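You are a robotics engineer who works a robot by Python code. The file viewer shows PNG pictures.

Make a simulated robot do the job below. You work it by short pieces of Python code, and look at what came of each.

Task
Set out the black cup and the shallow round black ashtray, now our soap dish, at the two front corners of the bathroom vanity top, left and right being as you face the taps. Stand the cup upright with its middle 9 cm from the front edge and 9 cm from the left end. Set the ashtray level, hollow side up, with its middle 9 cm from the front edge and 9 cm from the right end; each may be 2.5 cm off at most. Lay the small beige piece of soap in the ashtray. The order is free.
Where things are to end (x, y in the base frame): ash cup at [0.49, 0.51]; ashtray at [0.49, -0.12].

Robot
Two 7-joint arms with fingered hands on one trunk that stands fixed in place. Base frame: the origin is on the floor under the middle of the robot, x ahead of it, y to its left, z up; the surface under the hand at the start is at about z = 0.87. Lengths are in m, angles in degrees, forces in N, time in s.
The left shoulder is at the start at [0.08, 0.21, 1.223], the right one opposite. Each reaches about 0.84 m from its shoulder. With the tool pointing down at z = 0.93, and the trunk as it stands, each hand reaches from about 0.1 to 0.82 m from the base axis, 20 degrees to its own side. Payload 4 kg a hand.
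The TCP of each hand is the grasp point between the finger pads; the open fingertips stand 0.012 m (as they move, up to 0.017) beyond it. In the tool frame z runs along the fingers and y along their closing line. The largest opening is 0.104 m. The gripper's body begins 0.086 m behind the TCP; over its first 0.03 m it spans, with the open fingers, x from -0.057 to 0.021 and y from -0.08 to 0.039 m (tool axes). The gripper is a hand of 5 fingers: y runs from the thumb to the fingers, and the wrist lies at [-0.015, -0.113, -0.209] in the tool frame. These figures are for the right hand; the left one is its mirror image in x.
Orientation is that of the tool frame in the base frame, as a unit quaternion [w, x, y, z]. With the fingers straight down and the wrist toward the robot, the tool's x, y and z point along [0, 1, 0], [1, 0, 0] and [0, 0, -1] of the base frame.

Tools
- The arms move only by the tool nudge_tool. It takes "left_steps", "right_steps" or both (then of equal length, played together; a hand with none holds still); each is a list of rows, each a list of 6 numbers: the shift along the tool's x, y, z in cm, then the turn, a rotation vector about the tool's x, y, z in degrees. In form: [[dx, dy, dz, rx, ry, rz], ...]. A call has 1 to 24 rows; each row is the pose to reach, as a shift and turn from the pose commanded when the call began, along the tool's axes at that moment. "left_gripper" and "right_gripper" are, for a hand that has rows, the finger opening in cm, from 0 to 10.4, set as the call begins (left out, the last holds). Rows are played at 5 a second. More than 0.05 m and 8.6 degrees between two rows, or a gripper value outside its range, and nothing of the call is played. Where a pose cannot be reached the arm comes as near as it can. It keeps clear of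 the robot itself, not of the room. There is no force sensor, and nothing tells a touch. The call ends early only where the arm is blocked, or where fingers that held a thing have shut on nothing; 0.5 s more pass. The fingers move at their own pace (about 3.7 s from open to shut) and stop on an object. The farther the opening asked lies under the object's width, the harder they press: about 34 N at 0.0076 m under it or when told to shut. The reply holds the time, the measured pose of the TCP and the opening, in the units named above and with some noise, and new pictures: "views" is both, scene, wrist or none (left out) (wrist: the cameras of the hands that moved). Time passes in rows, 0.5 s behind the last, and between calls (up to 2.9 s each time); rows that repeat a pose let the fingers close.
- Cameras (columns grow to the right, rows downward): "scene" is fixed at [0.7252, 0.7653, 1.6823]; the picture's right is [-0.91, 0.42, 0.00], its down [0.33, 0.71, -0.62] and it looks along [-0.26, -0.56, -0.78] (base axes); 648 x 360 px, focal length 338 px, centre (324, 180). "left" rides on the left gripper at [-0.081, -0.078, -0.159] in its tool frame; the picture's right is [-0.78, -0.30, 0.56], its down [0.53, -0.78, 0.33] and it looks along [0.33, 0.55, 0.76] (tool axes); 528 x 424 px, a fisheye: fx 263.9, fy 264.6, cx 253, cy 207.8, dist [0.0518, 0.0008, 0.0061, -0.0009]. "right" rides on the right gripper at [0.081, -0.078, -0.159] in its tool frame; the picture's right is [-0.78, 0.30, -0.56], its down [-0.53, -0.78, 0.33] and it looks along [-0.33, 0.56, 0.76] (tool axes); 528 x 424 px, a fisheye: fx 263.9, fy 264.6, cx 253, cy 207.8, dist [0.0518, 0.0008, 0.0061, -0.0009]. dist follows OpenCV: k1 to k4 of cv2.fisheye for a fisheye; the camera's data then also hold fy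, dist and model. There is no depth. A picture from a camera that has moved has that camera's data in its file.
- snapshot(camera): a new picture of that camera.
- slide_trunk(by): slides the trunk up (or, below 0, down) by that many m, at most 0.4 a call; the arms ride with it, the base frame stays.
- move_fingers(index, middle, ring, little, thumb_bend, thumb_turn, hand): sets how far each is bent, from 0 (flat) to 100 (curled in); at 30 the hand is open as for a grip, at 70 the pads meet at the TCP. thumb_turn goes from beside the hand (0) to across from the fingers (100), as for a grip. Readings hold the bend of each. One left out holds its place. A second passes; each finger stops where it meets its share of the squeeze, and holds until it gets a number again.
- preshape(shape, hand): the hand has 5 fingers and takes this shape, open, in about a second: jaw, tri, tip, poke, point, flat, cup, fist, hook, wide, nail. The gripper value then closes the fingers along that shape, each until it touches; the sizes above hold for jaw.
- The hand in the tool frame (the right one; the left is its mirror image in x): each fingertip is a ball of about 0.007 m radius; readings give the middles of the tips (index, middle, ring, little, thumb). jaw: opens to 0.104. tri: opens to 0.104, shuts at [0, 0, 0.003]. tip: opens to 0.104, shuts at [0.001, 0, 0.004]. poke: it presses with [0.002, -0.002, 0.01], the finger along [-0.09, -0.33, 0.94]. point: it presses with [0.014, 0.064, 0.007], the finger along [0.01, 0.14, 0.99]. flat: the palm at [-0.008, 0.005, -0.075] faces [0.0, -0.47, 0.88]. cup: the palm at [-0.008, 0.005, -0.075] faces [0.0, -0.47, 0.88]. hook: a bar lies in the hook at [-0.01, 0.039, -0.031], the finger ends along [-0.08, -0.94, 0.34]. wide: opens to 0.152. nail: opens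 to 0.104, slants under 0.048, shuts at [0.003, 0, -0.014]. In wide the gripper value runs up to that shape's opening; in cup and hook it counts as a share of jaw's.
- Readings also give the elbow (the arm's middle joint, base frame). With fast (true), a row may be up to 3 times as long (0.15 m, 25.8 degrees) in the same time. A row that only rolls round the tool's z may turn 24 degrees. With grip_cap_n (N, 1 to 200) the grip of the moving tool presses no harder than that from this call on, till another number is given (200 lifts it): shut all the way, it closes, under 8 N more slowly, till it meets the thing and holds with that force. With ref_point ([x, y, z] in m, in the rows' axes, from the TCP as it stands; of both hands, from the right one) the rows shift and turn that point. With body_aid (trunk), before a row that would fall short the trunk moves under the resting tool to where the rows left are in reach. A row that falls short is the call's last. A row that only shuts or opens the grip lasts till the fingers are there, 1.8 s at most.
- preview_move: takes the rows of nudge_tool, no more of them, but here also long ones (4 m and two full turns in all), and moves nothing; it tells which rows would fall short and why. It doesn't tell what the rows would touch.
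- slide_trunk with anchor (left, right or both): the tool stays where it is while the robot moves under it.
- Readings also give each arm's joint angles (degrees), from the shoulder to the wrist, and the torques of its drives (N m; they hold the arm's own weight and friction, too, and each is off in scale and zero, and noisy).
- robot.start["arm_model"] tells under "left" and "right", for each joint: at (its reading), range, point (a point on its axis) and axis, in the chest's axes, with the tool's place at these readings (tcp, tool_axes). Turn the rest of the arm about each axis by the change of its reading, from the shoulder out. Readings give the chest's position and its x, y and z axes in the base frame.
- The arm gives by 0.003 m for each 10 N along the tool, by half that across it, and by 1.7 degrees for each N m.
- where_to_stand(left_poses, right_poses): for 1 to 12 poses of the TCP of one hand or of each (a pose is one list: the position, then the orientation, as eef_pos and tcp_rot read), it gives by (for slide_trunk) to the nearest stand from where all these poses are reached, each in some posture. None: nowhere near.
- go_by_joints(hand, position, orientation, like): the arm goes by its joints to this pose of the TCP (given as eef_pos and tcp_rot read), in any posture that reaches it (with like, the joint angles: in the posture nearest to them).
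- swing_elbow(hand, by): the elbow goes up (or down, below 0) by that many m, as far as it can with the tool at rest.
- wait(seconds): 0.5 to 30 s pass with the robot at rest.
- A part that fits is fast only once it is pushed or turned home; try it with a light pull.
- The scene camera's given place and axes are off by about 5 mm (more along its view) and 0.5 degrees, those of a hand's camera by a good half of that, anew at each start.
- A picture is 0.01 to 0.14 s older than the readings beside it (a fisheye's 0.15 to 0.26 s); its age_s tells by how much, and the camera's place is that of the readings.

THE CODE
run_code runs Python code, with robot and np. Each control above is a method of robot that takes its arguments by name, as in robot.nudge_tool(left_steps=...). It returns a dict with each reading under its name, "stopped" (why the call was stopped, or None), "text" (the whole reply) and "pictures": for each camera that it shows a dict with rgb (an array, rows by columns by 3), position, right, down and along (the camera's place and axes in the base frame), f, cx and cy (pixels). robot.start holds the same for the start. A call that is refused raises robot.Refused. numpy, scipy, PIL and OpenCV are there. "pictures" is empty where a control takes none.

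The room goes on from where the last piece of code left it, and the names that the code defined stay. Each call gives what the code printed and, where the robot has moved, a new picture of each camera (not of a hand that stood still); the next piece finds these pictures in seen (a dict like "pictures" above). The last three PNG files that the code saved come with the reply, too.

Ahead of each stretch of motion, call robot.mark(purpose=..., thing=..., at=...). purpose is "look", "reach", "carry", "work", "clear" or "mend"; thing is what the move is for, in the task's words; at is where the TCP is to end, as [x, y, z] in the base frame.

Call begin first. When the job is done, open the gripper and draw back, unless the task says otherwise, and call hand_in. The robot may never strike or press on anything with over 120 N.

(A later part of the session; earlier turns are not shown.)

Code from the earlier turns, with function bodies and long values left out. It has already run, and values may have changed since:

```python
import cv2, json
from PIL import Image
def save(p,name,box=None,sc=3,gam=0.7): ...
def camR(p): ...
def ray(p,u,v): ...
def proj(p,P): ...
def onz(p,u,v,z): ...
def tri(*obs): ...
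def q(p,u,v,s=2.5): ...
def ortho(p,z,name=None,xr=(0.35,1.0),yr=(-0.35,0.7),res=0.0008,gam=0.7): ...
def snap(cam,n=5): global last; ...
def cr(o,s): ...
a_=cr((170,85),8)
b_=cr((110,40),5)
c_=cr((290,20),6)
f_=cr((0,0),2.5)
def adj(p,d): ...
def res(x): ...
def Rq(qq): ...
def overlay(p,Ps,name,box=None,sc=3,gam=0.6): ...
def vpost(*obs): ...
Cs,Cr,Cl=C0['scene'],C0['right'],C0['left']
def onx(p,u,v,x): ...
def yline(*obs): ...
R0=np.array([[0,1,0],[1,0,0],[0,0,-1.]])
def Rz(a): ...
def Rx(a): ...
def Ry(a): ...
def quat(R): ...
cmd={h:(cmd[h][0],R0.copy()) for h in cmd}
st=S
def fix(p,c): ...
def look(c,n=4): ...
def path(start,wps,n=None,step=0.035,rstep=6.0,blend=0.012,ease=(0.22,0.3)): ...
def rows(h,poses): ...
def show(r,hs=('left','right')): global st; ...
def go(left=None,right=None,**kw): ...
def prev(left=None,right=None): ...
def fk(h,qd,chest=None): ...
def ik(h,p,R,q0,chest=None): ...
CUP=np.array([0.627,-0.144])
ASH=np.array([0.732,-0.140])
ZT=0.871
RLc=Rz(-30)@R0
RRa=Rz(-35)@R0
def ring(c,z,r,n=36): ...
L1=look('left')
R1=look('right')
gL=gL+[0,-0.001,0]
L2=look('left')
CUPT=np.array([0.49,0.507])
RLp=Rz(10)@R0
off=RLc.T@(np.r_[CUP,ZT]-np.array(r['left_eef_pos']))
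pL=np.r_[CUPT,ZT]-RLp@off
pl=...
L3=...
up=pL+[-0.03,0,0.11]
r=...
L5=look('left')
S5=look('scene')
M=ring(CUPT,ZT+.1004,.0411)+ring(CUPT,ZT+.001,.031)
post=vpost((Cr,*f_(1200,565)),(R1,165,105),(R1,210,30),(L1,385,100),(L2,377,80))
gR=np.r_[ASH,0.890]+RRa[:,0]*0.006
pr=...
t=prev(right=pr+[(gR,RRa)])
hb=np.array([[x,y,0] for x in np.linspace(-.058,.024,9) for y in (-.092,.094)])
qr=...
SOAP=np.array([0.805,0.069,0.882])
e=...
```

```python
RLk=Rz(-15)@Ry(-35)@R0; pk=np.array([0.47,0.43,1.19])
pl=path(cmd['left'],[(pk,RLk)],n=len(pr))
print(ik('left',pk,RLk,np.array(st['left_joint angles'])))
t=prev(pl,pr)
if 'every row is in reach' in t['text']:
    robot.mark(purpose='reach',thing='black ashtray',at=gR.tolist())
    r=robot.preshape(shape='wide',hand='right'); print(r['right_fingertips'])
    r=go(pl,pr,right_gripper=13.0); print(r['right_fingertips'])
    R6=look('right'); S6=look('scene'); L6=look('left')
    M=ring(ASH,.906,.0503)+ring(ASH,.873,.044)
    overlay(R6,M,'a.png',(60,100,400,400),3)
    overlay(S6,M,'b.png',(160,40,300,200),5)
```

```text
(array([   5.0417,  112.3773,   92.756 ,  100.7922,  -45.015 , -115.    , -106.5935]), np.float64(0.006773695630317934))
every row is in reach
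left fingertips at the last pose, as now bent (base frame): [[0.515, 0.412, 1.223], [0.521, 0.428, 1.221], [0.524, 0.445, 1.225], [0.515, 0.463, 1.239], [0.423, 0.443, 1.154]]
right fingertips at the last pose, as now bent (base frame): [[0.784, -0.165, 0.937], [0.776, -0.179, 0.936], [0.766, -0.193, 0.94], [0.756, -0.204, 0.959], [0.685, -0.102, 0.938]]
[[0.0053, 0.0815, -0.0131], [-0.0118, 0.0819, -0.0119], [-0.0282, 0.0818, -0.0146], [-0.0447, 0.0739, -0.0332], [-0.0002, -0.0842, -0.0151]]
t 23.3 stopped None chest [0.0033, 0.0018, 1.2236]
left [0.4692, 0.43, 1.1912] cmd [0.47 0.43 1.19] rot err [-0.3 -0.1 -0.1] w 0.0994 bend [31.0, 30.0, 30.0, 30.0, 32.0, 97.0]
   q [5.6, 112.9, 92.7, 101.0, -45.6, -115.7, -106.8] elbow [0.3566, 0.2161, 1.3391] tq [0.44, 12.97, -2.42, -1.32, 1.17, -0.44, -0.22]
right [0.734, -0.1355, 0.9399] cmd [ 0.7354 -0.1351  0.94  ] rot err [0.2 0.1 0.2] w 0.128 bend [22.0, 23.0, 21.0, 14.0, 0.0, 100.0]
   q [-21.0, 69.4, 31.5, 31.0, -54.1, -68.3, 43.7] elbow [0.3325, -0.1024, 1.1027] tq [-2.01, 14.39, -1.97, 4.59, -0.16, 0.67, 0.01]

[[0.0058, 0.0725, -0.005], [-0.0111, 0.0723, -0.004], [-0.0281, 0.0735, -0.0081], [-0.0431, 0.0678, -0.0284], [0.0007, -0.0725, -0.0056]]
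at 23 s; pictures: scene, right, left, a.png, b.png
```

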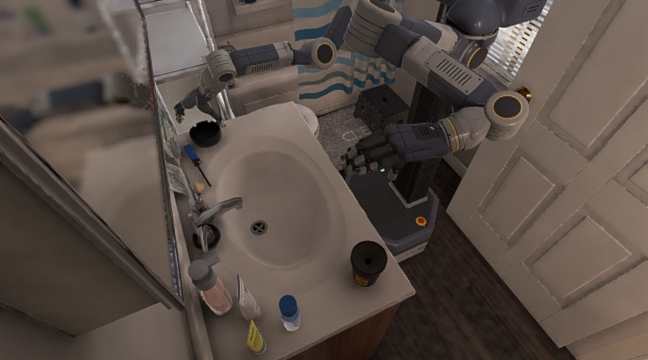

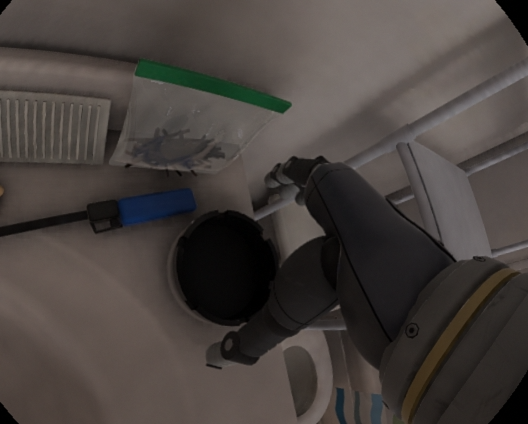

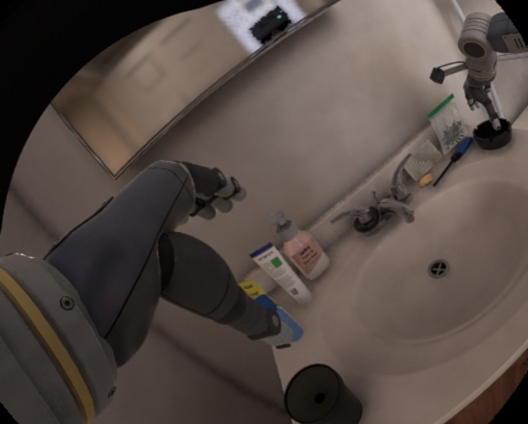

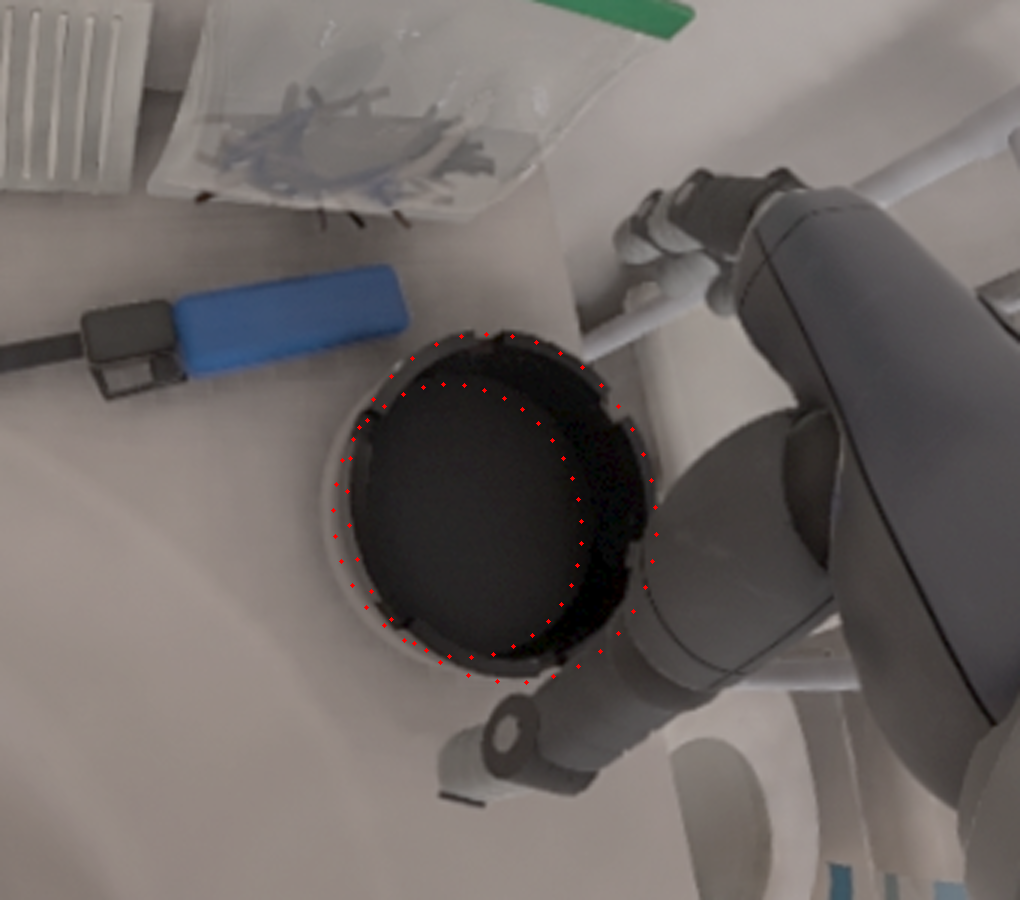

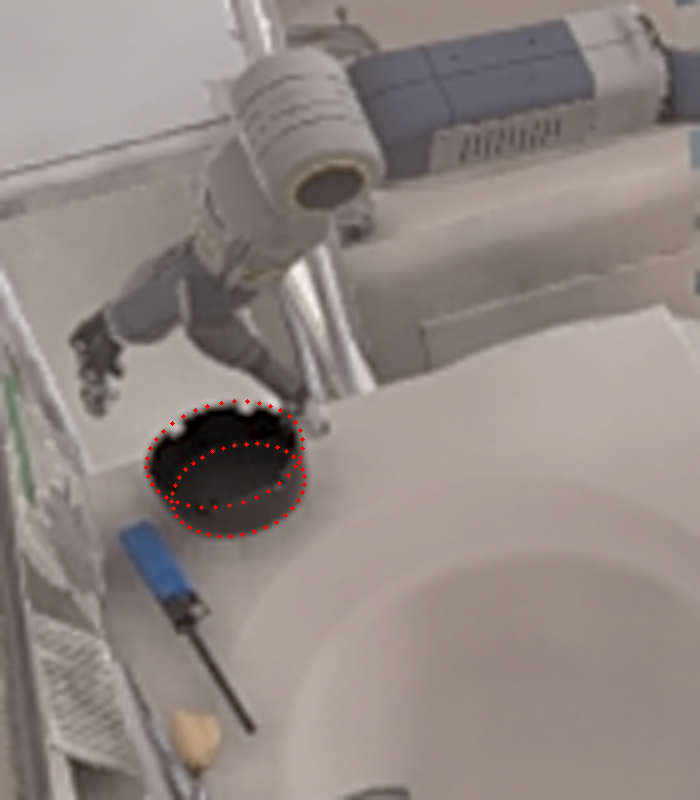

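```python
gR=np.array([0.7365,-0.1345,0.887])
r=go(right=path(cmd['right'],[(gR,RRa)],n=5))
r=go(right=[cmd['right']],right_gripper=8.5,grip_cap_n=18)
print(r['right_fingertips'])
R7=look('right'); S7=look('scene')
overlay(R7,M,'a.png',(60,100,400,400),3)
overlay(S7,M,'b.png',(160,60,280,200),6)
```

```text
t 24.7 stopped None chest [0.0034, 0.0018, 1.2236]
right [0.7368, -0.1346, 0.8882] cmd [ 0.7365 -0.1345  0.887 ] rot err [0.  0.2 0.2] w 0.128 bend [22.0, 23.0, 21.0, 14.0, 0.0, 100.0]
   q [-19.0, 67.2, 30.1, 23.7, -54.8, -61.9, 49.7] elbow [0.3319, -0.1117, 1.089] tq [-1.93, 14.33, -1.79, 4.58, -0.21, 0.67, 0.06]

t 26.2 stopped None chest [0.003, 0.002, 1.2236]
right [0.7362, -0.1355, 0.8896] cmd [ 0.7365 -0.1345  0.887 ] rot err [0. 0. 0.] w 0.0955 bend [33.0, 33.0, 36.0, 38.0, 34.0, 98.0]
   q [-19.1, 67.2, 30.1, 24.0, -54.8, -61.8, 49.7] elbow [0.3316, -0.116, 1.0896] tq [-1.88, 13.14, -1.67, 4.16, -0.09, 0.37, -0.04]

[[0.0061, 0.0552, 0.0038], [-0.0121, 0.0551, 0.0041], [-0.0269, 0.052, 0.0004], [-0.0432, 0.0492, -0.0149], [0.0002, -0.0547, 0.0025]]
at 26 s; pictures: scene, right, a.png, b.png
```

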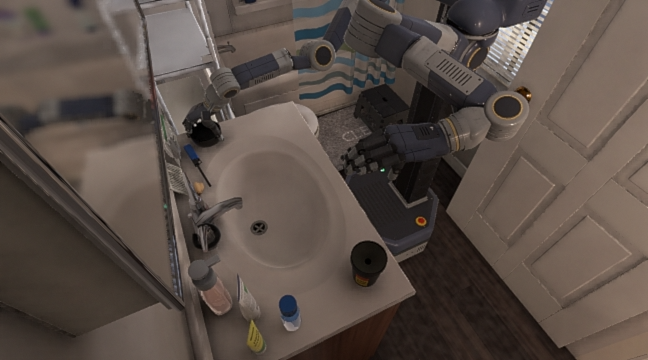

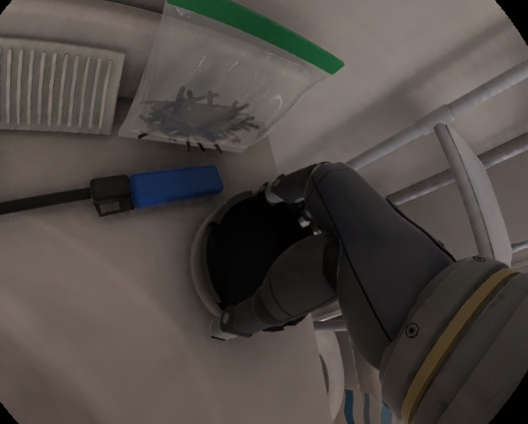

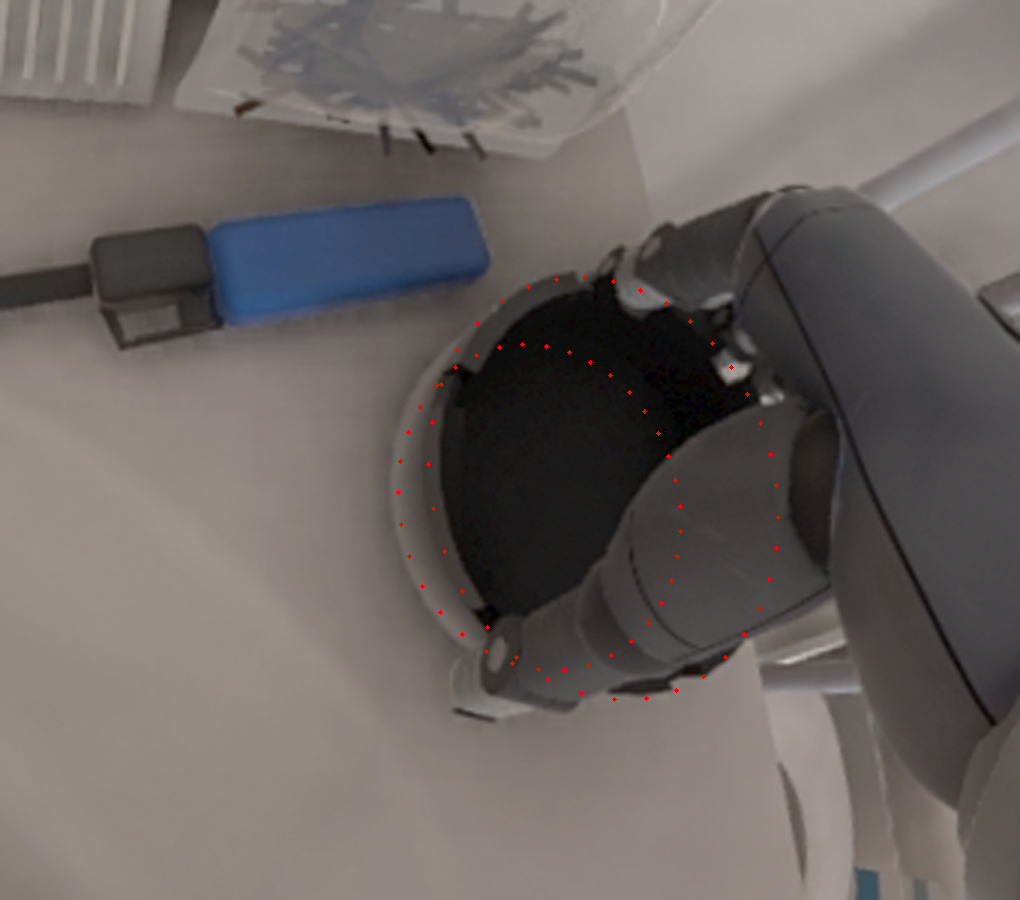

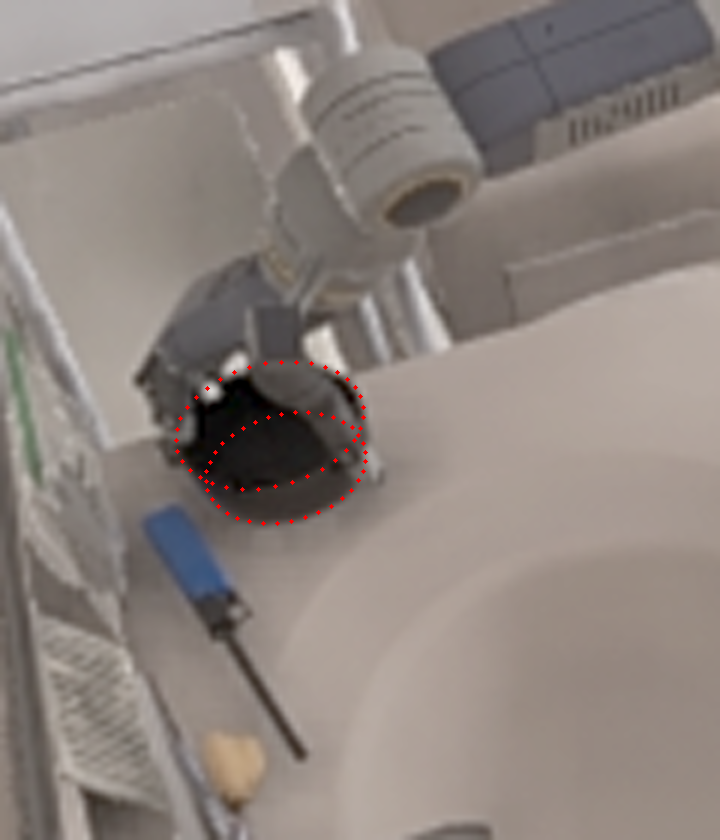

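```python
ASHT=np.array([0.49,-0.116])
offA=RRa.T@(np.r_[0.733,-0.1405,ZT]-np.array(r['right_eef_pos'])); print(offA)
RRp=Rz(-30)@R0
pR=np.r_[ASHT,ZT]-RRp@offA
pr=path(cmd['right'],[(gR+[-0.003,0,0.035],RRa,1.6),(gR+[-0.05,0.005,0.05],RRa),(pR+[0.03,0,0.04],RRp),(pR+[0,0,0.018],RRp)],ease=(0.3,0.3))
t=prev(right=pr)
if 'every row is in reach' in t['text']:
    robot.mark(purpose='carry',thing='black ashtray',at=pR.tolist())
    r=go(right=pr); print(r['right_fingertips'])
    R8=look('right'); S8=look('scene')
    c=np.array(r['right_eef_pos'])+RRp@offA
    M=ring(c,c[2]+.035,.0503)+ring(c,c[2]+.002,.044)
    overlay(R8,M,'a.png',(60,100,400,400),3)
    overlay(S8,M,'b.png',(200,50,340,190),6)
```

```text
[-0.0059  0.0002  0.0186]
every row is in reach
right fingertips at the last pose, as now bent (base frame): [[0.541, -0.134, 0.904], [0.532, -0.15, 0.904], [0.522, -0.161, 0.908], [0.513, -0.174, 0.923], [0.444, -0.085, 0.905]]
t 29.3 stopped None chest [0.0029, 0.0007, 1.2221]
right [0.4898, -0.1114, 0.9096] cmd [ 0.4928 -0.1107  0.9076] rot err [ 0.1 -0.1 -0.3] w 0.0975 bend [33.0, 33.0, 37.0, 39.0, 32.0, 98.0]
   q [-53.8, 25.6, 36.2, 101.6, -40.7, -91.6, 34.3] elbow [0.1375, -0.11, 0.9436] tq [-2.15, 7.62, -1.6, 4.37, -0.14, 0.83, 0.11]

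[[0.0066, 0.0534, 0.0037], [-0.0124, 0.0546, 0.0043], [-0.0282, 0.0504, 0.0008], [-0.0414, 0.0484, -0.0151], [-0.0001, -0.0564, 0.0032]]
at 29 s; pictures: scene, right, a.png, b.png
```

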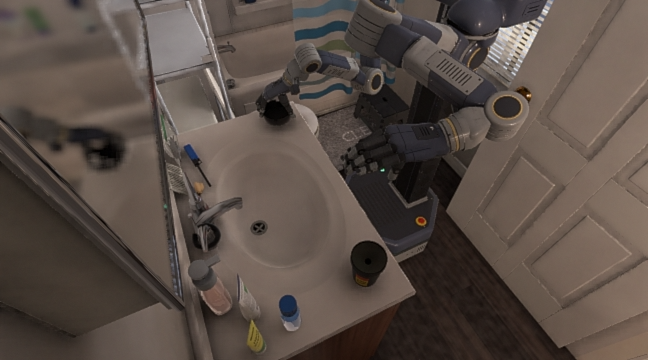

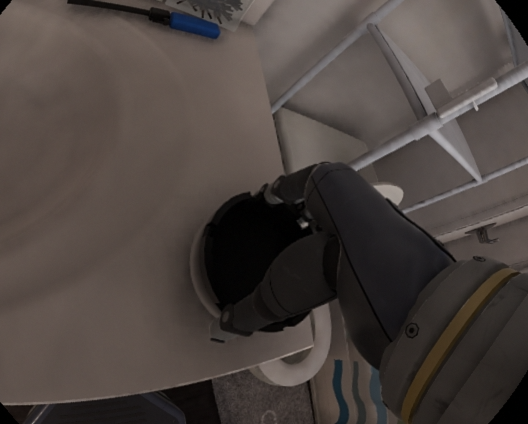

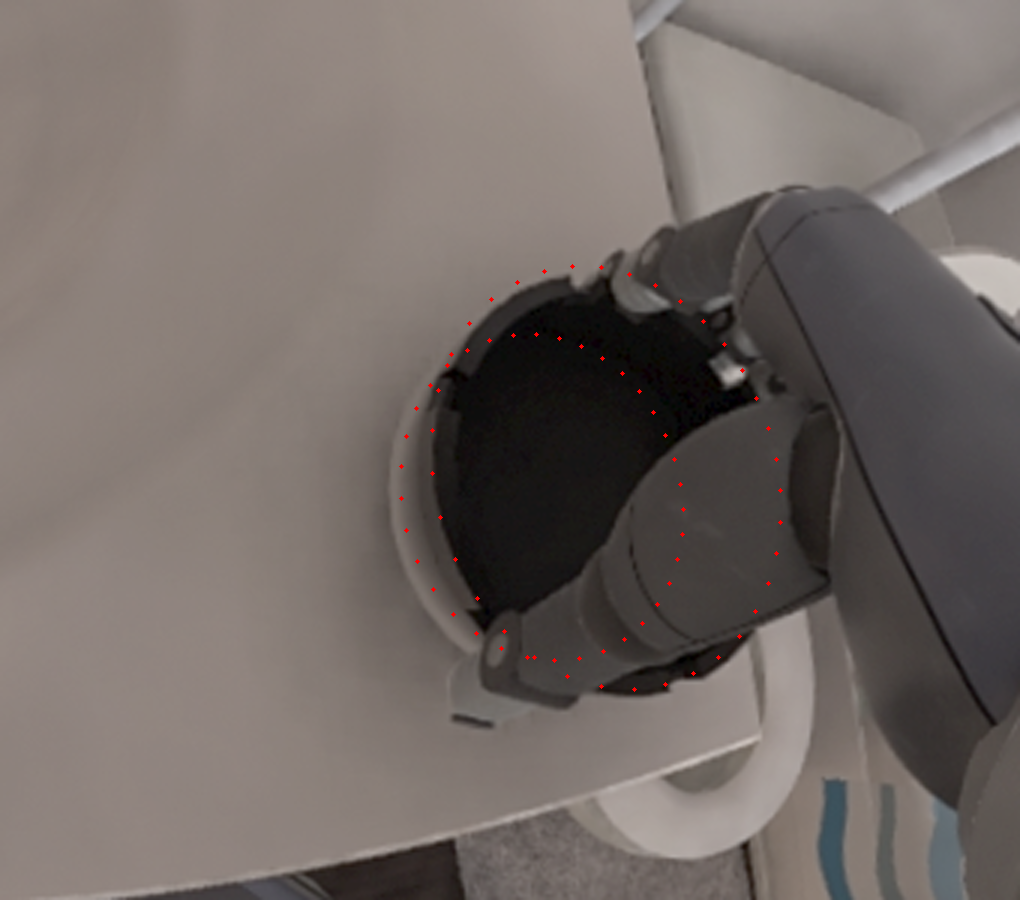

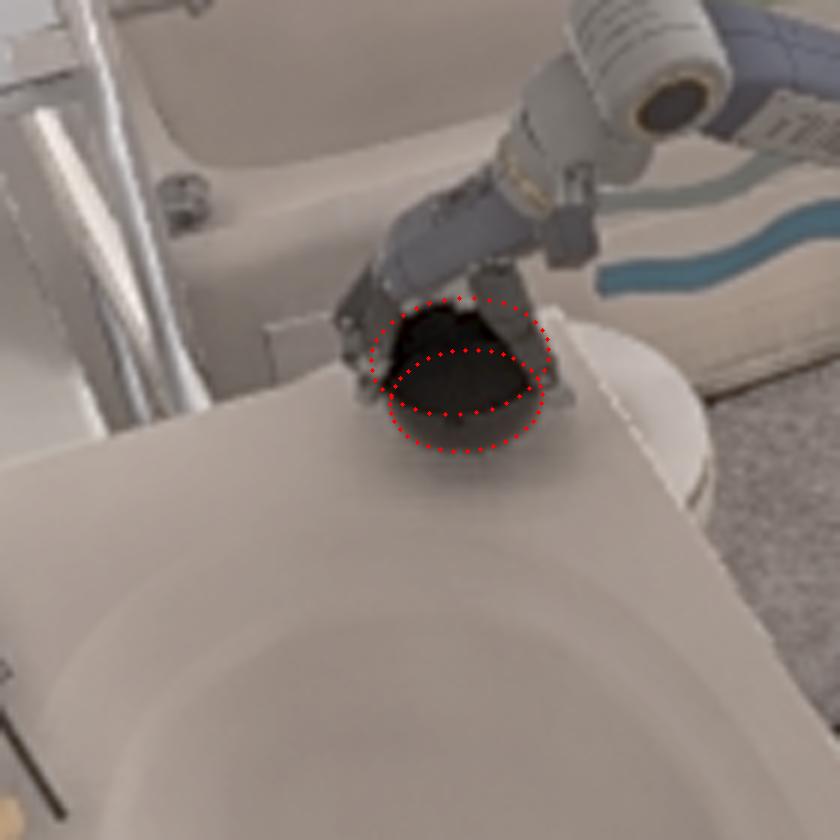

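```python
print('corner',onz(R8,*cr((60,100),3)(761,738),ZT))
pR=pR+[0.003,0,0]; pR[2]=0.8865
r=go(right=path(cmd['right'],[(pR,RRp)],n=4,ease=(0.1,0.6)))
robot.mark(purpose='clear',thing='black ashtray',at=(pR+[0,0,0.06]).tolist())
r=go(right=[cmd['right']],right_gripper=12.5)
R9=look('right'); S9=look('scene')
M=ring(ASHT,ZT+.035,.0503)+ring(ASHT,ZT+.002,.044)
overlay(R9,M,'a.png',(60,100,400,400),3)
def RS(yaw,roll,pitch): return Rz(yaw)@Ry(-pitch)@Rx(roll)@R0
SOAP=np.array([0.805,0.069,0.884])
LEV=np.array([[0.821,0.067,0.96],[0.82,0.085,0.959],[0.82,0.10,0.957],[0.819,0.12,0.95],[0.818,0.14,0.935]])
qr=np.array(st['right_joint angles'])
for yaw in (-15,-30,-45):
  for roll in (30,35,40):
    for pitch in (0,8,15):
      R=RS(yaw,roll,pitch); ch=np.array(st['chest position'])-[0,0,0.13]
      qq,e=ik('right',SOAP,R,np.array([-21,70,31,31,-54,-40,60.]),ch)
      print(yaw,roll,pitch,qq.round(),round(e,1),'lever x',((LEV-SOAP)@R)[:,0].min().round(3),robot.where_to_stand(right_poses=[SOAP.tolist()+quat(R)])['text'][:60])
```

```text
corner [ 0.3998 -0.1992  0.871 ]
t 30.6 stopped None chest [0.002, 0.0008, 1.222]
right [0.4919, -0.1114, 0.8905] cmd [ 0.4958 -0.1107  0.8865] rot err [-0.  -0.2 -0.3] w 0.0962 bend [34.0, 34.0, 37.0, 38.0, 32.0, 98.0]
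   q [-53.8, 23.6, 36.5, 99.4, -39.7, -88.6, 36.8] elbow [0.1344, -0.1181, 0.9414] tq [-2.2, 7.08, -1.7, 3.41, 0.24, 0.63, 0.06]

t 32.0 stopped None chest [0.0024, 0.0003, 1.2233]
right [0.4915, -0.1104, 0.8882] cmd [ 0.4958 -0.1107  0.8865] rot err [-0.2  0.  -0.3] w 0.1255 bend [24.0, 25.0, 23.0, 16.0, 0.0, 100.0]
   q [-53.9, 23.5, 36.6, 99.3, -39.5, -88.6, 36.8] elbow [0.1313, -0.1181, 0.9407] tq [-1.55, 7.9, -1.3, 4.41, -0.1, 0.8, -0.01]

-15 30 0 [-19.  85.  43.   2. -42. -37.  44.] 14.0 lever x 0.04 by: None
-15 30 8 [-20.  84.  39.   2. -45. -33.  46.] 1.1 lever x 0.038 by: None
-15 30 15 [-25.  76.  36.  17. -40. -31.  40.] 0.0 lever x 0.037 by: None
-15 35 0 [-18.  84.  46.   2. -39. -35.  41.] 9.0 lever x 0.045 by: None
-15 35 8 [-21.  80.  43.   9. -36. -32.  37.] 0.0 lever x 0.044 by: None
-15 35 15 [-25.  74.  37.  21. -30. -29.  33.] 0.0 lever x 0.042 by: None
-15 40 0 [-17.  83.  49.   2. -35. -33.  37.] 4.5 lever x 0.051 by: None
-15 40 8 [-22.  77.  45.  14. -27. -31.  29.] 0.0 lever x 0.049 by: None
-15 40 15 [-25.  71.  37.  23. -18. -27.  25.] 0.0 lever x 0.046 by: None
-30 30 0 [-23.  85.  33.   2. -53. -41.  72.] 12.4 lever x 0.043 by: None
-30 30 8 [-24.  84.  27.   2. -58. -38.  78.] 3.4 lever x 0.042 by: None
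-30 30 15 [-27.  79.  24.   9. -62. -37.  81.] 0.0 lever x 0.04 by: None
-30 35 0 [-22.  84.  34.   2. -51. -38.  72.] 4.6 lever x 0.049 by: None
-30 35 8 [-26.  79.  31.  11. -54. -36.  73.] 0.0 lever x 0.047 by: None
-30 35 15 [-29.  74.  28.  18. -58. -34.  75.] 0.0 lever x 0.045 by: None
-30 40 0 [-23.  81.  37.   8. -47. -36.  68.] 0.0 lever x 0.054 by: None
-30 40 8 [-27.  75.  34.  19. -49. -33.  67.] 0.0 lever x 0.052 by: None
-30 40 15 [-30.  70.  31.  24. -53. -30.  70.] 0.0 lever x 0.05 by: None
-45 30 0 [-26.  85.  26.   2. -60. -47.  94.] 20.2 lever x 0.047 by: None
-45 30 8 [-28.  83.  21.   2. -65. -47. 100.] 16.3 lever x 0.045 by: None
-45 30 15 [-29.  82.  16.   2. -70. -47. 105.] 14.1 lever x 0.044 by: None
-45 35 0 [-26.  84.  26.   2. -60. -45.  97.] 11.3 lever x 0.052 by: None
-45 35 8 [-28.  83.  20.   2. -66. -44. 103.] 7.6 lever x 0.05 by: None
-45 35 15 [-29.  81.  15.   2. -71. -44. 109.] 5.6 lever x 0.048 by: None
-45 40 0 [-26.  83.  25.   2. -60. -42. 101.] 2.7 lever x 0.056 by: None
-45 40 8 [-28.  81.  20.   4. -66. -41. 106.] 0.0 lever x 0.055 by: None
-45 40 15 [-29.  77.  15.   7. -71. -41. 111.] 0.0 lever x 0.053 by: None
at 32 s; pictures: scene, right, a.png
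```

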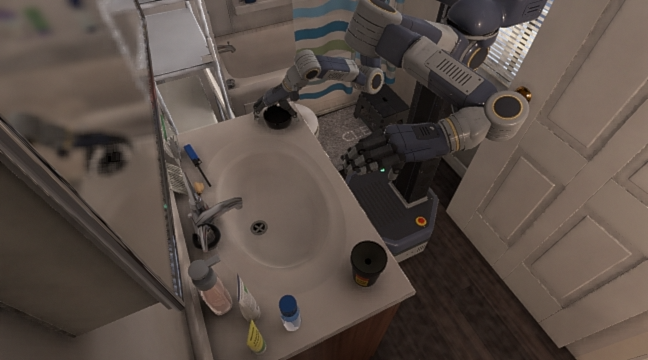

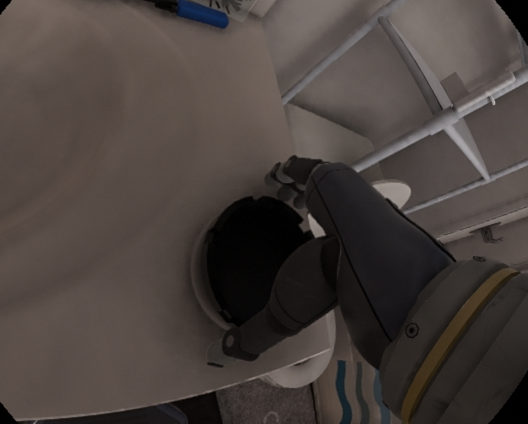

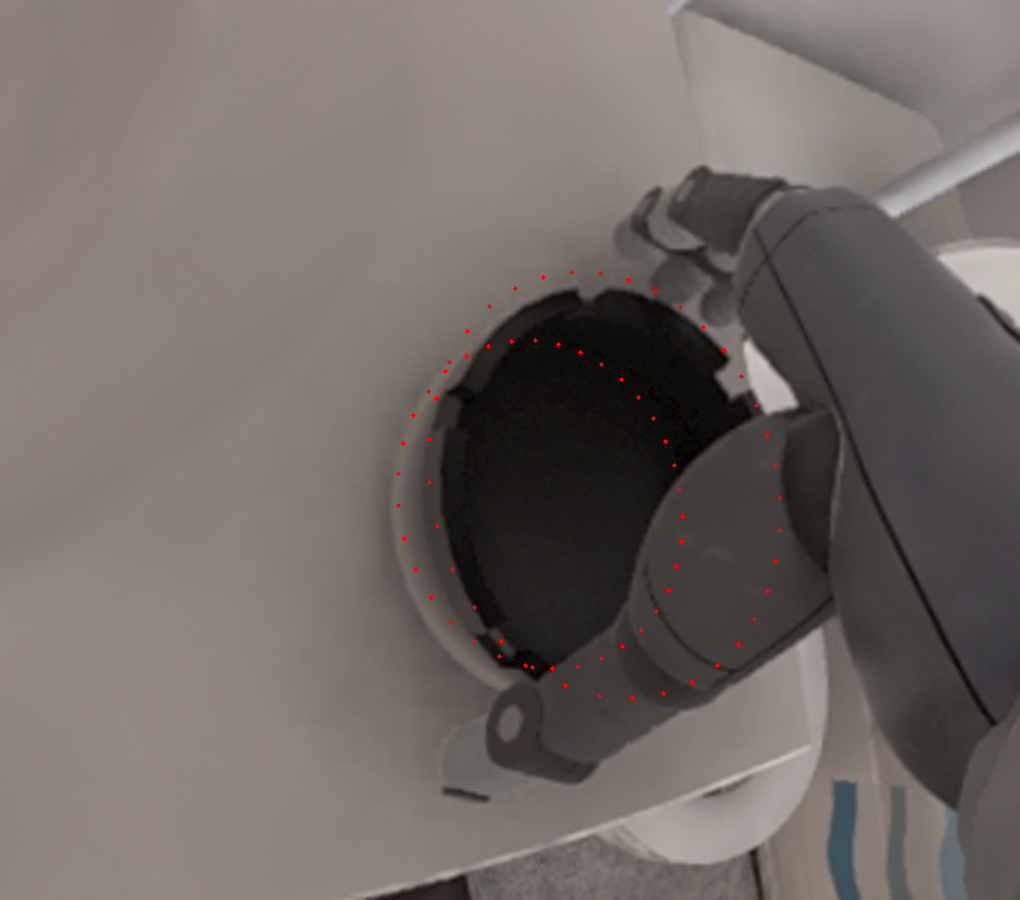

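```python
def wts(h,p,R): return robot.where_to_stand(**{h+'_poses':[list(p)+quat(R)]}).get('by')
for h,ori in [('right',(-30,35,15)),('right',(-15,35,15)),('right',(0,30,30)),('left',(45,-30,0)),('left',(45,-35,10)),('left',(0,0,20)),('left',(75,-40,0))]:
    R=RS(*ori); out=[]
    sh=fk(h,st[h+'_joint angles'])[2][1]
    for dx in (0.01,0,-0.005,-0.01,-0.02,-0.03,-0.05):
        p=SOAP+[dx,0,0]; w=p+R@[-0.015 if h=='right' else .015,-.113,-.209]
        out.append((dx,round(np.linalg.norm((w-sh)[:2]),3).item(),wts(h,p,R)))
    print(h,ori,round((w-sh)[2],3),out)
for ori in [(-30,35,15),(-15,35,15),(-30,35,8)]:
    R=RS(*ori)
    prev(right=[(pR+[0,0,.08],RRp),(SOAP+[-.1,-.05,.08],R),(SOAP,R)])
```

```text
right (-30, 35, 15) -0.212 [(0.01, 0.59, None), (0, 0.581, None), (-0.005, 0.576, None), (-0.01, 0.572, -0.2), (-0.02, 0.563, -0.2), (-0.03, 0.554, -0.2), (-0.05, 0.536, -0.2)]
right (-15, 35, 15) -0.212 [(0.01, 0.587, None), (0, 0.578, None), (-0.005, 0.573, None), (-0.01, 0.569, -0.2), (-0.02, 0.559, -0.2), (-0.03, 0.55, -0.2), (-0.05, 0.531, -0.2)]
right (0, 30, 30) -0.246 [(0.01, 0.575, None), (0, 0.565, -0.2), (-0.005, 0.56, -0.2), (-0.01, 0.555, -0.2), (-0.02, 0.546, -0.2), (-0.03, 0.536, -0.2), (-0.05, 0.517, -0.2)]
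left (45, -30, 0) -0.166 [(0.01, 0.59, None), (0, 0.58, None), (-0.005, 0.575, None), (-0.01, 0.57, None), (-0.02, 0.56, -0.1), (-0.03, 0.551, -0.1), (-0.05, 0.531, -0.1)]
left (45, -35, 10) -0.199 [(0.01, 0.563, -0.2), (0, 0.554, -0.2), (-0.005, 0.549, -0.2), (-0.01, 0.544, -0.2), (-0.02, 0.534, -0.2), (-0.03, 0.525, -0.2), (-0.05, 0.506, -0.2)]
left (0, 0, 20) -0.181 [(0.01, 0.573, None), (0, 0.563, -0.2), (-0.005, 0.558, -0.2), (-0.01, 0.553, -0.2), (-0.02, 0.543, -0.2), (-0.03, 0.534, -0.2), (-0.05, 0.514, -0.2)]
left (75, -40, 0) -0.189 [(0.01, 0.605, None), (0, 0.595, None), (-0.005, 0.591, None), (-0.01, 0.586, None), (-0.02, 0.577, None), (-0.03, 0.567, -0.2), (-0.05, 0.549, -0.2)]
right hand would fall short: row 3 (row 3: joint 4 at its end (1 is at the shoulder); short by 0.015 m and 0.0 degrees; the last pose is in reach with the trunk moved by -0.05 m; with body_aid the robot looks for a place from which the rows are in reach)
right fingertips at the last pose, as now bent (base frame): [[0.862, 0.037, 0.909], [0.857, 0.024, 0.897], [0.851, 0.01, 0.892], [0.835, -0.008, 0.898], [0.743, 0.1, 0.869]]
right hand would fall short: row 3 (row 3: joint 4 at its end (1 is at the shoulder); short by 0.012 m and 0.0 degrees; the last pose is in reach with the trunk moved by -0.05 m; with body_aid the robot looks for a place from which the rows are in reach)
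right fingertips at the last pose, as now bent (base frame): [[0.868, 0.053, 0.909], [0.866, 0.04, 0.897], [0.864, 0.024, 0.892], [0.854, 0.003, 0.898], [0.736, 0.083, 0.869]]
right hand would fall short: row 3 (row 3: joint 4 at its end (1 is at the shoulder); short by 0.019 m and 0.0 degrees; the last pose is in reach with the trunk moved by -0.1 m; with body_aid the robot looks for a place from which the rows are in reach)
right fingertips at the last pose, as now bent (base frame): [[0.864, 0.036, 0.901], [0.858, 0.024, 0.889], [0.851, 0.01, 0.883], [0.836, -0.009, 0.89], [0.742, 0.101, 0.878]]
at 32 s; pictures: scene
```

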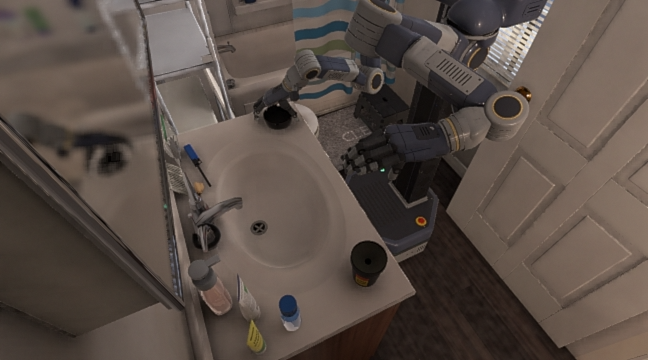

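```python
RSo=RS(-30,33,10); pre=np.array([0.735,0.04,0.96])
pr=path(cmd['right'],[(pR+[0,0,0.05],RRp,1.4),(pR+[0.03,0.02,0.078],RRp),(pre,RSo)],ease=(0.2,0.3))
print(len(pr))
t=prev(right=pr)
if 'every row is in reach' in t['text']:
    robot.mark(purpose='reach',thing='beige piece of soap',at=SOAP.tolist())
    r=go(right=pr)
    R10=look('right')
    r=robot.slide_trunk(by=-0.14,anchor='right'); show(r); print(r['text'][:300])
    R11=look('right',6); S11=look('scene'); L11=look('left',6)
    u,v=proj(R11,SOAP)[0].astype(int)
    overlay(R11,np.r_[[SOAP],LEV],'a.png',(max(u-110,0),max(v-110,0),u+70,v+70),5)
    u,v=proj(L11,SOAP)[0].astype(int)
    overlay(L11,np.r_[[SOAP],LEV],'b.png',(u-60,v-90,min(u+80,528),v+40),7)
```

```text
14
every row is in reach
right fingertips at the last pose, as now bent (base frame): [[0.793, 0.008, 0.979], [0.787, -0.005, 0.968], [0.781, -0.019, 0.962], [0.765, -0.038, 0.97], [0.672, 0.072, 0.952]]
t 35.2 stopped None chest [0.0035, 0.0003, 1.2232]
right [0.7308, 0.0398, 0.9619] cmd [0.735 0.04  0.96 ] rot err [-0.2  0.3 -0.1] w 0.1253 bend [25.0, 24.0, 23.0, 16.0, 0.0, 100.0]
   q [-38.7, 55.0, 33.7, 51.7, -40.5, -45.3, 55.4] elbow [0.2568, -0.0584, 1.0384] tq [-1.8, 12.91, -2.57, 5.26, 0.11, 1.29, 0.02]

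t 37.8 stopped None chest [0.0036, 0.0019, 1.0837]
left [0.4701, 0.4313, 1.0515] cmd [0.47 0.43 1.19] rot err [-0.3 -0.1 -0.1] w 0.0994 bend [31.0, 30.0, 30.0, 30.0, 32.0, 97.0]
   q [5.6, 112.7, 92.7, 100.9, -45.4, -115.7, -106.7] elbow [0.3582, 0.2177, 1.2002] tq [0.63, 12.61, -2.23, -1.41, 1.24, -0.37, -0.28]
right [0.7335, 0.0386, 0.9622] cmd [0.735 0.04  0.96 ] rot err [-0.3  0.2 -0.1] w 0.1253 bend [25.0, 24.0, 23.0, 16.0, 0.0, 100.0]
   q [-38.7, 68.5, 31.9, 56.4, -40.9, -61.2, 47.9] elbow [0.2847, -0.0315, 0.9589] tq [-1.86, 13.61, -2.64, 4.2, 0.19, 1.35, 0.01]
clock: 37.8
left_eef_pos: [0.4701, 0.4313, 1.0515]
left_tcp_rot: [0.241, 0.756, 0.58, 0.182]
left_grip_width: 0.0994
left_shape: jaw
left_bend: [31.0, 30.0, 30.0, 30.0, 32.0, 97.0]
left_fingertips: [[-0.0058, 0.0587, 0.002], [0.011, 0.0588, 0.0038], [0.0281, 0.0596, 0.0], [0.0444, 0.0571, -0.0192],
at 38 s; pictures: scene, right, left, a.png, b.png
```

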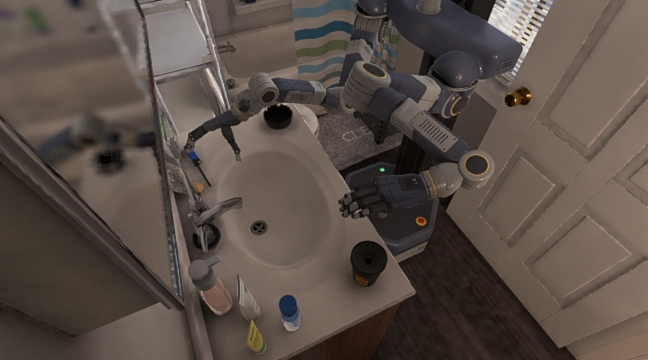

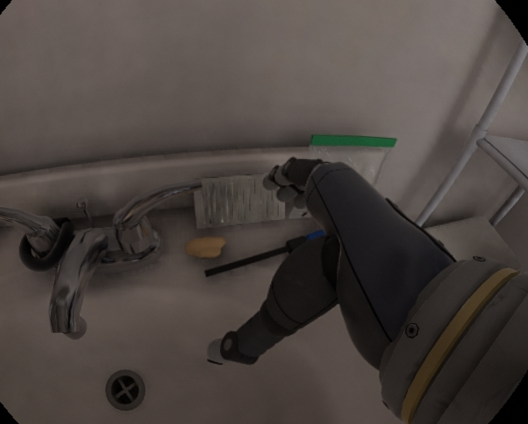

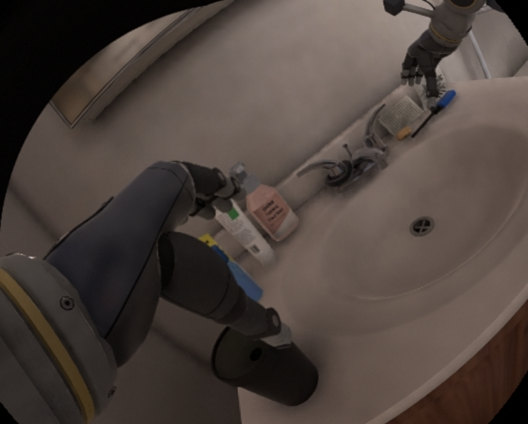

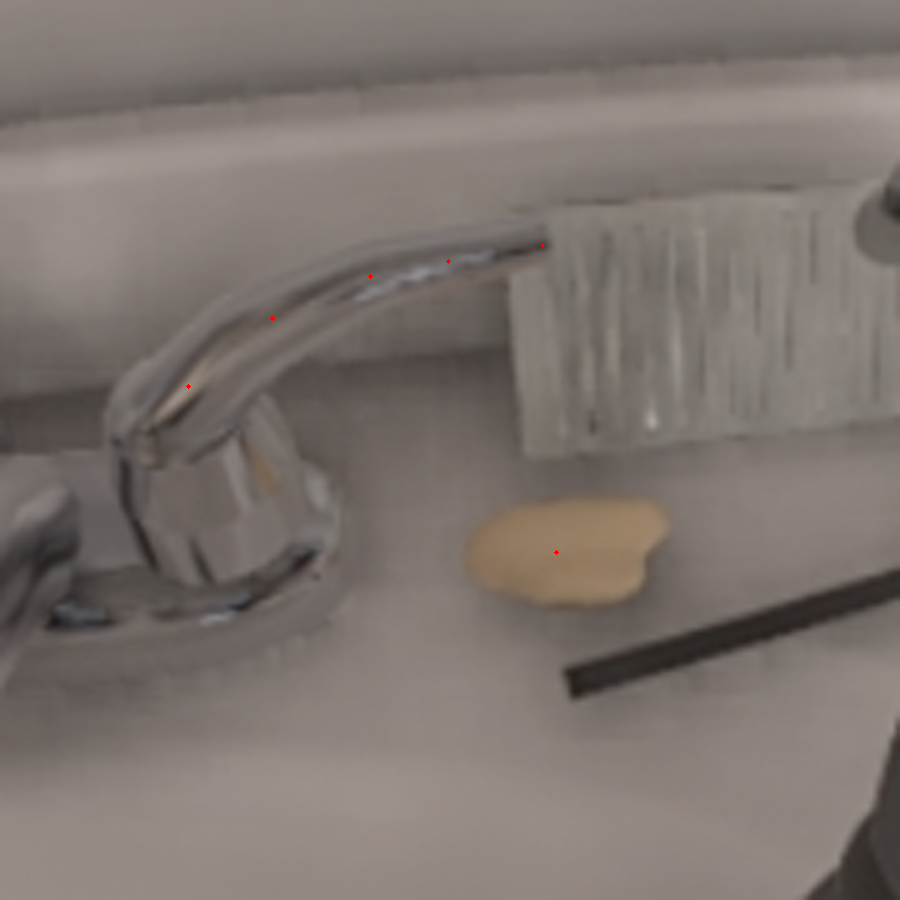

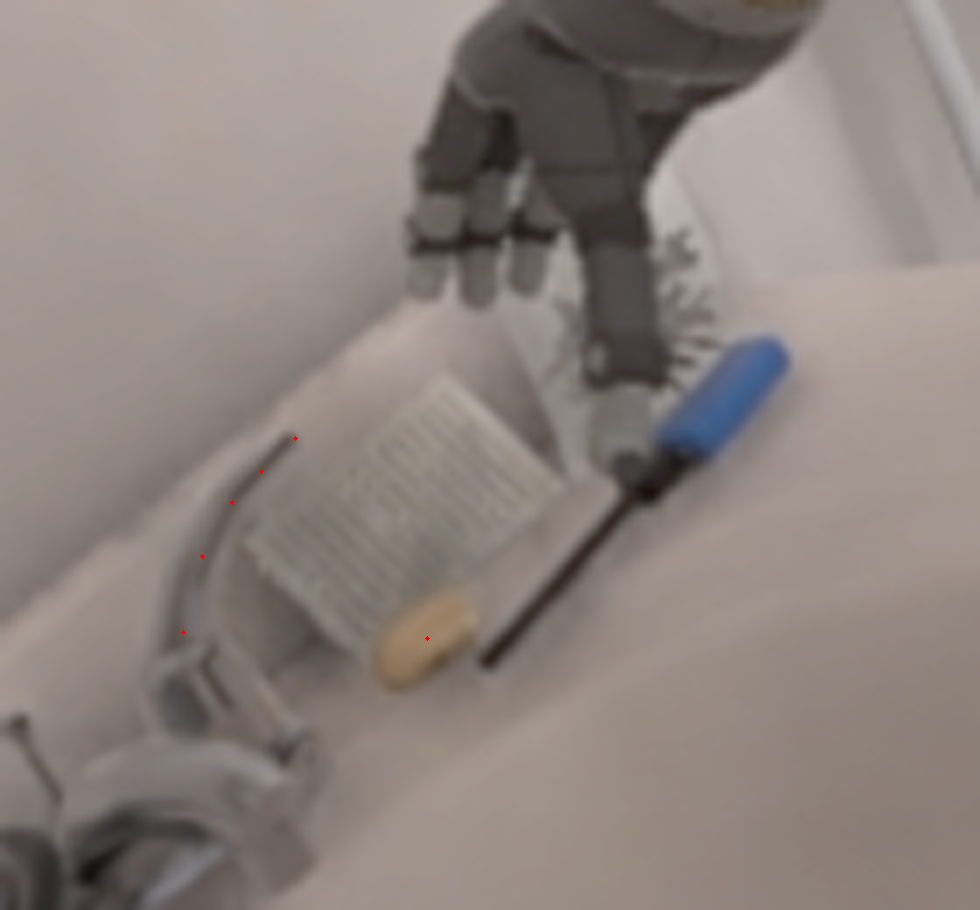

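```python
cmd['left']=(cmd['left'][0]-[0,0,0.14],cmd['left'][1])
from scipy.ndimage import map_coordinates
views=dict(sc=S11,r0=Cr,l0=Cl,r11=R11,l11=L11,l6=L6)
def sm(p):
    im=p['rgb'].astype(float); s=(im[...,0]-im[...,2])
    u,v=proj(p,SOAP)[0].round().astype(int)
    w=s[max(v-22,0):v+22,u-28:u+28]; lo=np.median(w); hi=s[v-1:v+2,u-1:u+2].mean()
    return np.clip((s-lo)/(hi-lo),0,1.2)
cen=[]
for k,p in views.items():
    m=sm(p); u,v=proj(p,SOAP)[0].round().astype(int)
    n,lab=cv2.connectedComponents((m>.5).astype(np.uint8)); vv,uu=np.nonzero(lab==lab[v,u]); cen.append((p,uu.mean(),vv.mean()))
X,resid=tri(*cen); print(X,resid)
xs=np.arange(0.83,0.78,-0.0005); ys=np.arange(0.10,0.04,-0.0005); zs=np.arange(0.870,0.9,0.002)
G=np.stack(np.meshgrid(xs,ys,zs,indexing='ij'),-1); occ=[]
for (k,p),d in zip(views.items(),resid):
    uv=proj(p,G.reshape(-1,3))-d; occ.append(map_coordinates(sm(p),[uv[:,1],uv[:,0]],order=1).reshape(G.shape[:3]))
occ=np.min(occ,0)
tiles=[]
for i,z in enumerate(zs):
    o=occ[:,:,i]; im=cv2.resize((np.clip(o,0,1)*150+100*(o>.45)).astype(np.uint8),None,fx=2,fy=2); im[::40]=90; im[:,::40]=90
    cv2.putText(im,'%.3f'%z,(3,14),0,.5,255,1); tiles.append(im)
    if (o>.45).any(): g=G[:,:,i][o>.45]; print(round(z,3),g.min(0)[:2],g.max(0)[:2])
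Image.fromarray(np.vstack([np.hstack(tiles[i:i+5]) for i in (0,5,10)])).save('a.png')
u,v=proj(R11,SOAP)[0].astype(int)
im=R11['rgb'][v-30:v+40,u-40:u+45].astype(float); im=np.clip((im-40)/(150-40),0,1)*255
Image.fromarray(cv2.resize(im.astype(np.uint8),None,fx=11,fy=11,interpolation=cv2.INTER_CUBIC)).save('b.png')
k_=cr((u-110,v-110),5)
print('ltip',tri((R11,*k_(568,684)),(Cr,*b_(100,217)),(Cl,*c_(213,627)),(Cs,*a_(324,808))))
print('card',onz(R11,*k_(526,457),.873),onz(R11,*k_(890,420),.873),'wand',onz(R11,*k_(890,585),.879))
```

```text
[0.8045 0.068  0.8851] [[-0.3, 0.2], [0.1, -0.2], [0.3, -0.1], [-1.6, 0.5], [0.5, -0.3], [0.2, -0.2]]
0.87 [0.8155 0.053 ] [0.818  0.0625]
0.872 [0.811 0.051] [0.818  0.0735]
0.874 [0.807  0.0495] [0.818 0.078]
0.876 [0.8025 0.049 ] [0.8175 0.0815]
0.878 [0.7985 0.048 ] [0.8175 0.084 ]
0.88 [0.7945 0.0475] [0.817  0.0855]
0.882 [0.792  0.0465] [0.817 0.087]
0.884 [0.791 0.046] [0.8165 0.089 ]
0.886 [0.791  0.0455] [0.8165 0.09  ]
0.888 [0.791  0.0475] [0.8155 0.0895]
0.89 [0.7905 0.05  ] [0.814  0.0885]
0.892 [0.7905 0.053 ] [0.812  0.0875]
0.894 [0.7905 0.0565] [0.8085 0.0865]
0.896 [0.79   0.0605] [0.8045 0.0855]
0.898 [0.79   0.0645] [0.8005 0.0845]
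0.9 [0.79  0.069] [0.796  0.0835]
ltip (array([0.773 , 0.0717, 0.8795]), [[-0.9, 0.8], [0.2, -0.1], [0.4, -0.0], [-0.3, -0.1]])
card [0.8428 0.0727 0.873 ] [ 0.8413 -0.0209  0.873 ] wand [ 0.7876 -0.0045  0.879 ]
at 38 s; pictures: a.png, b.png
```

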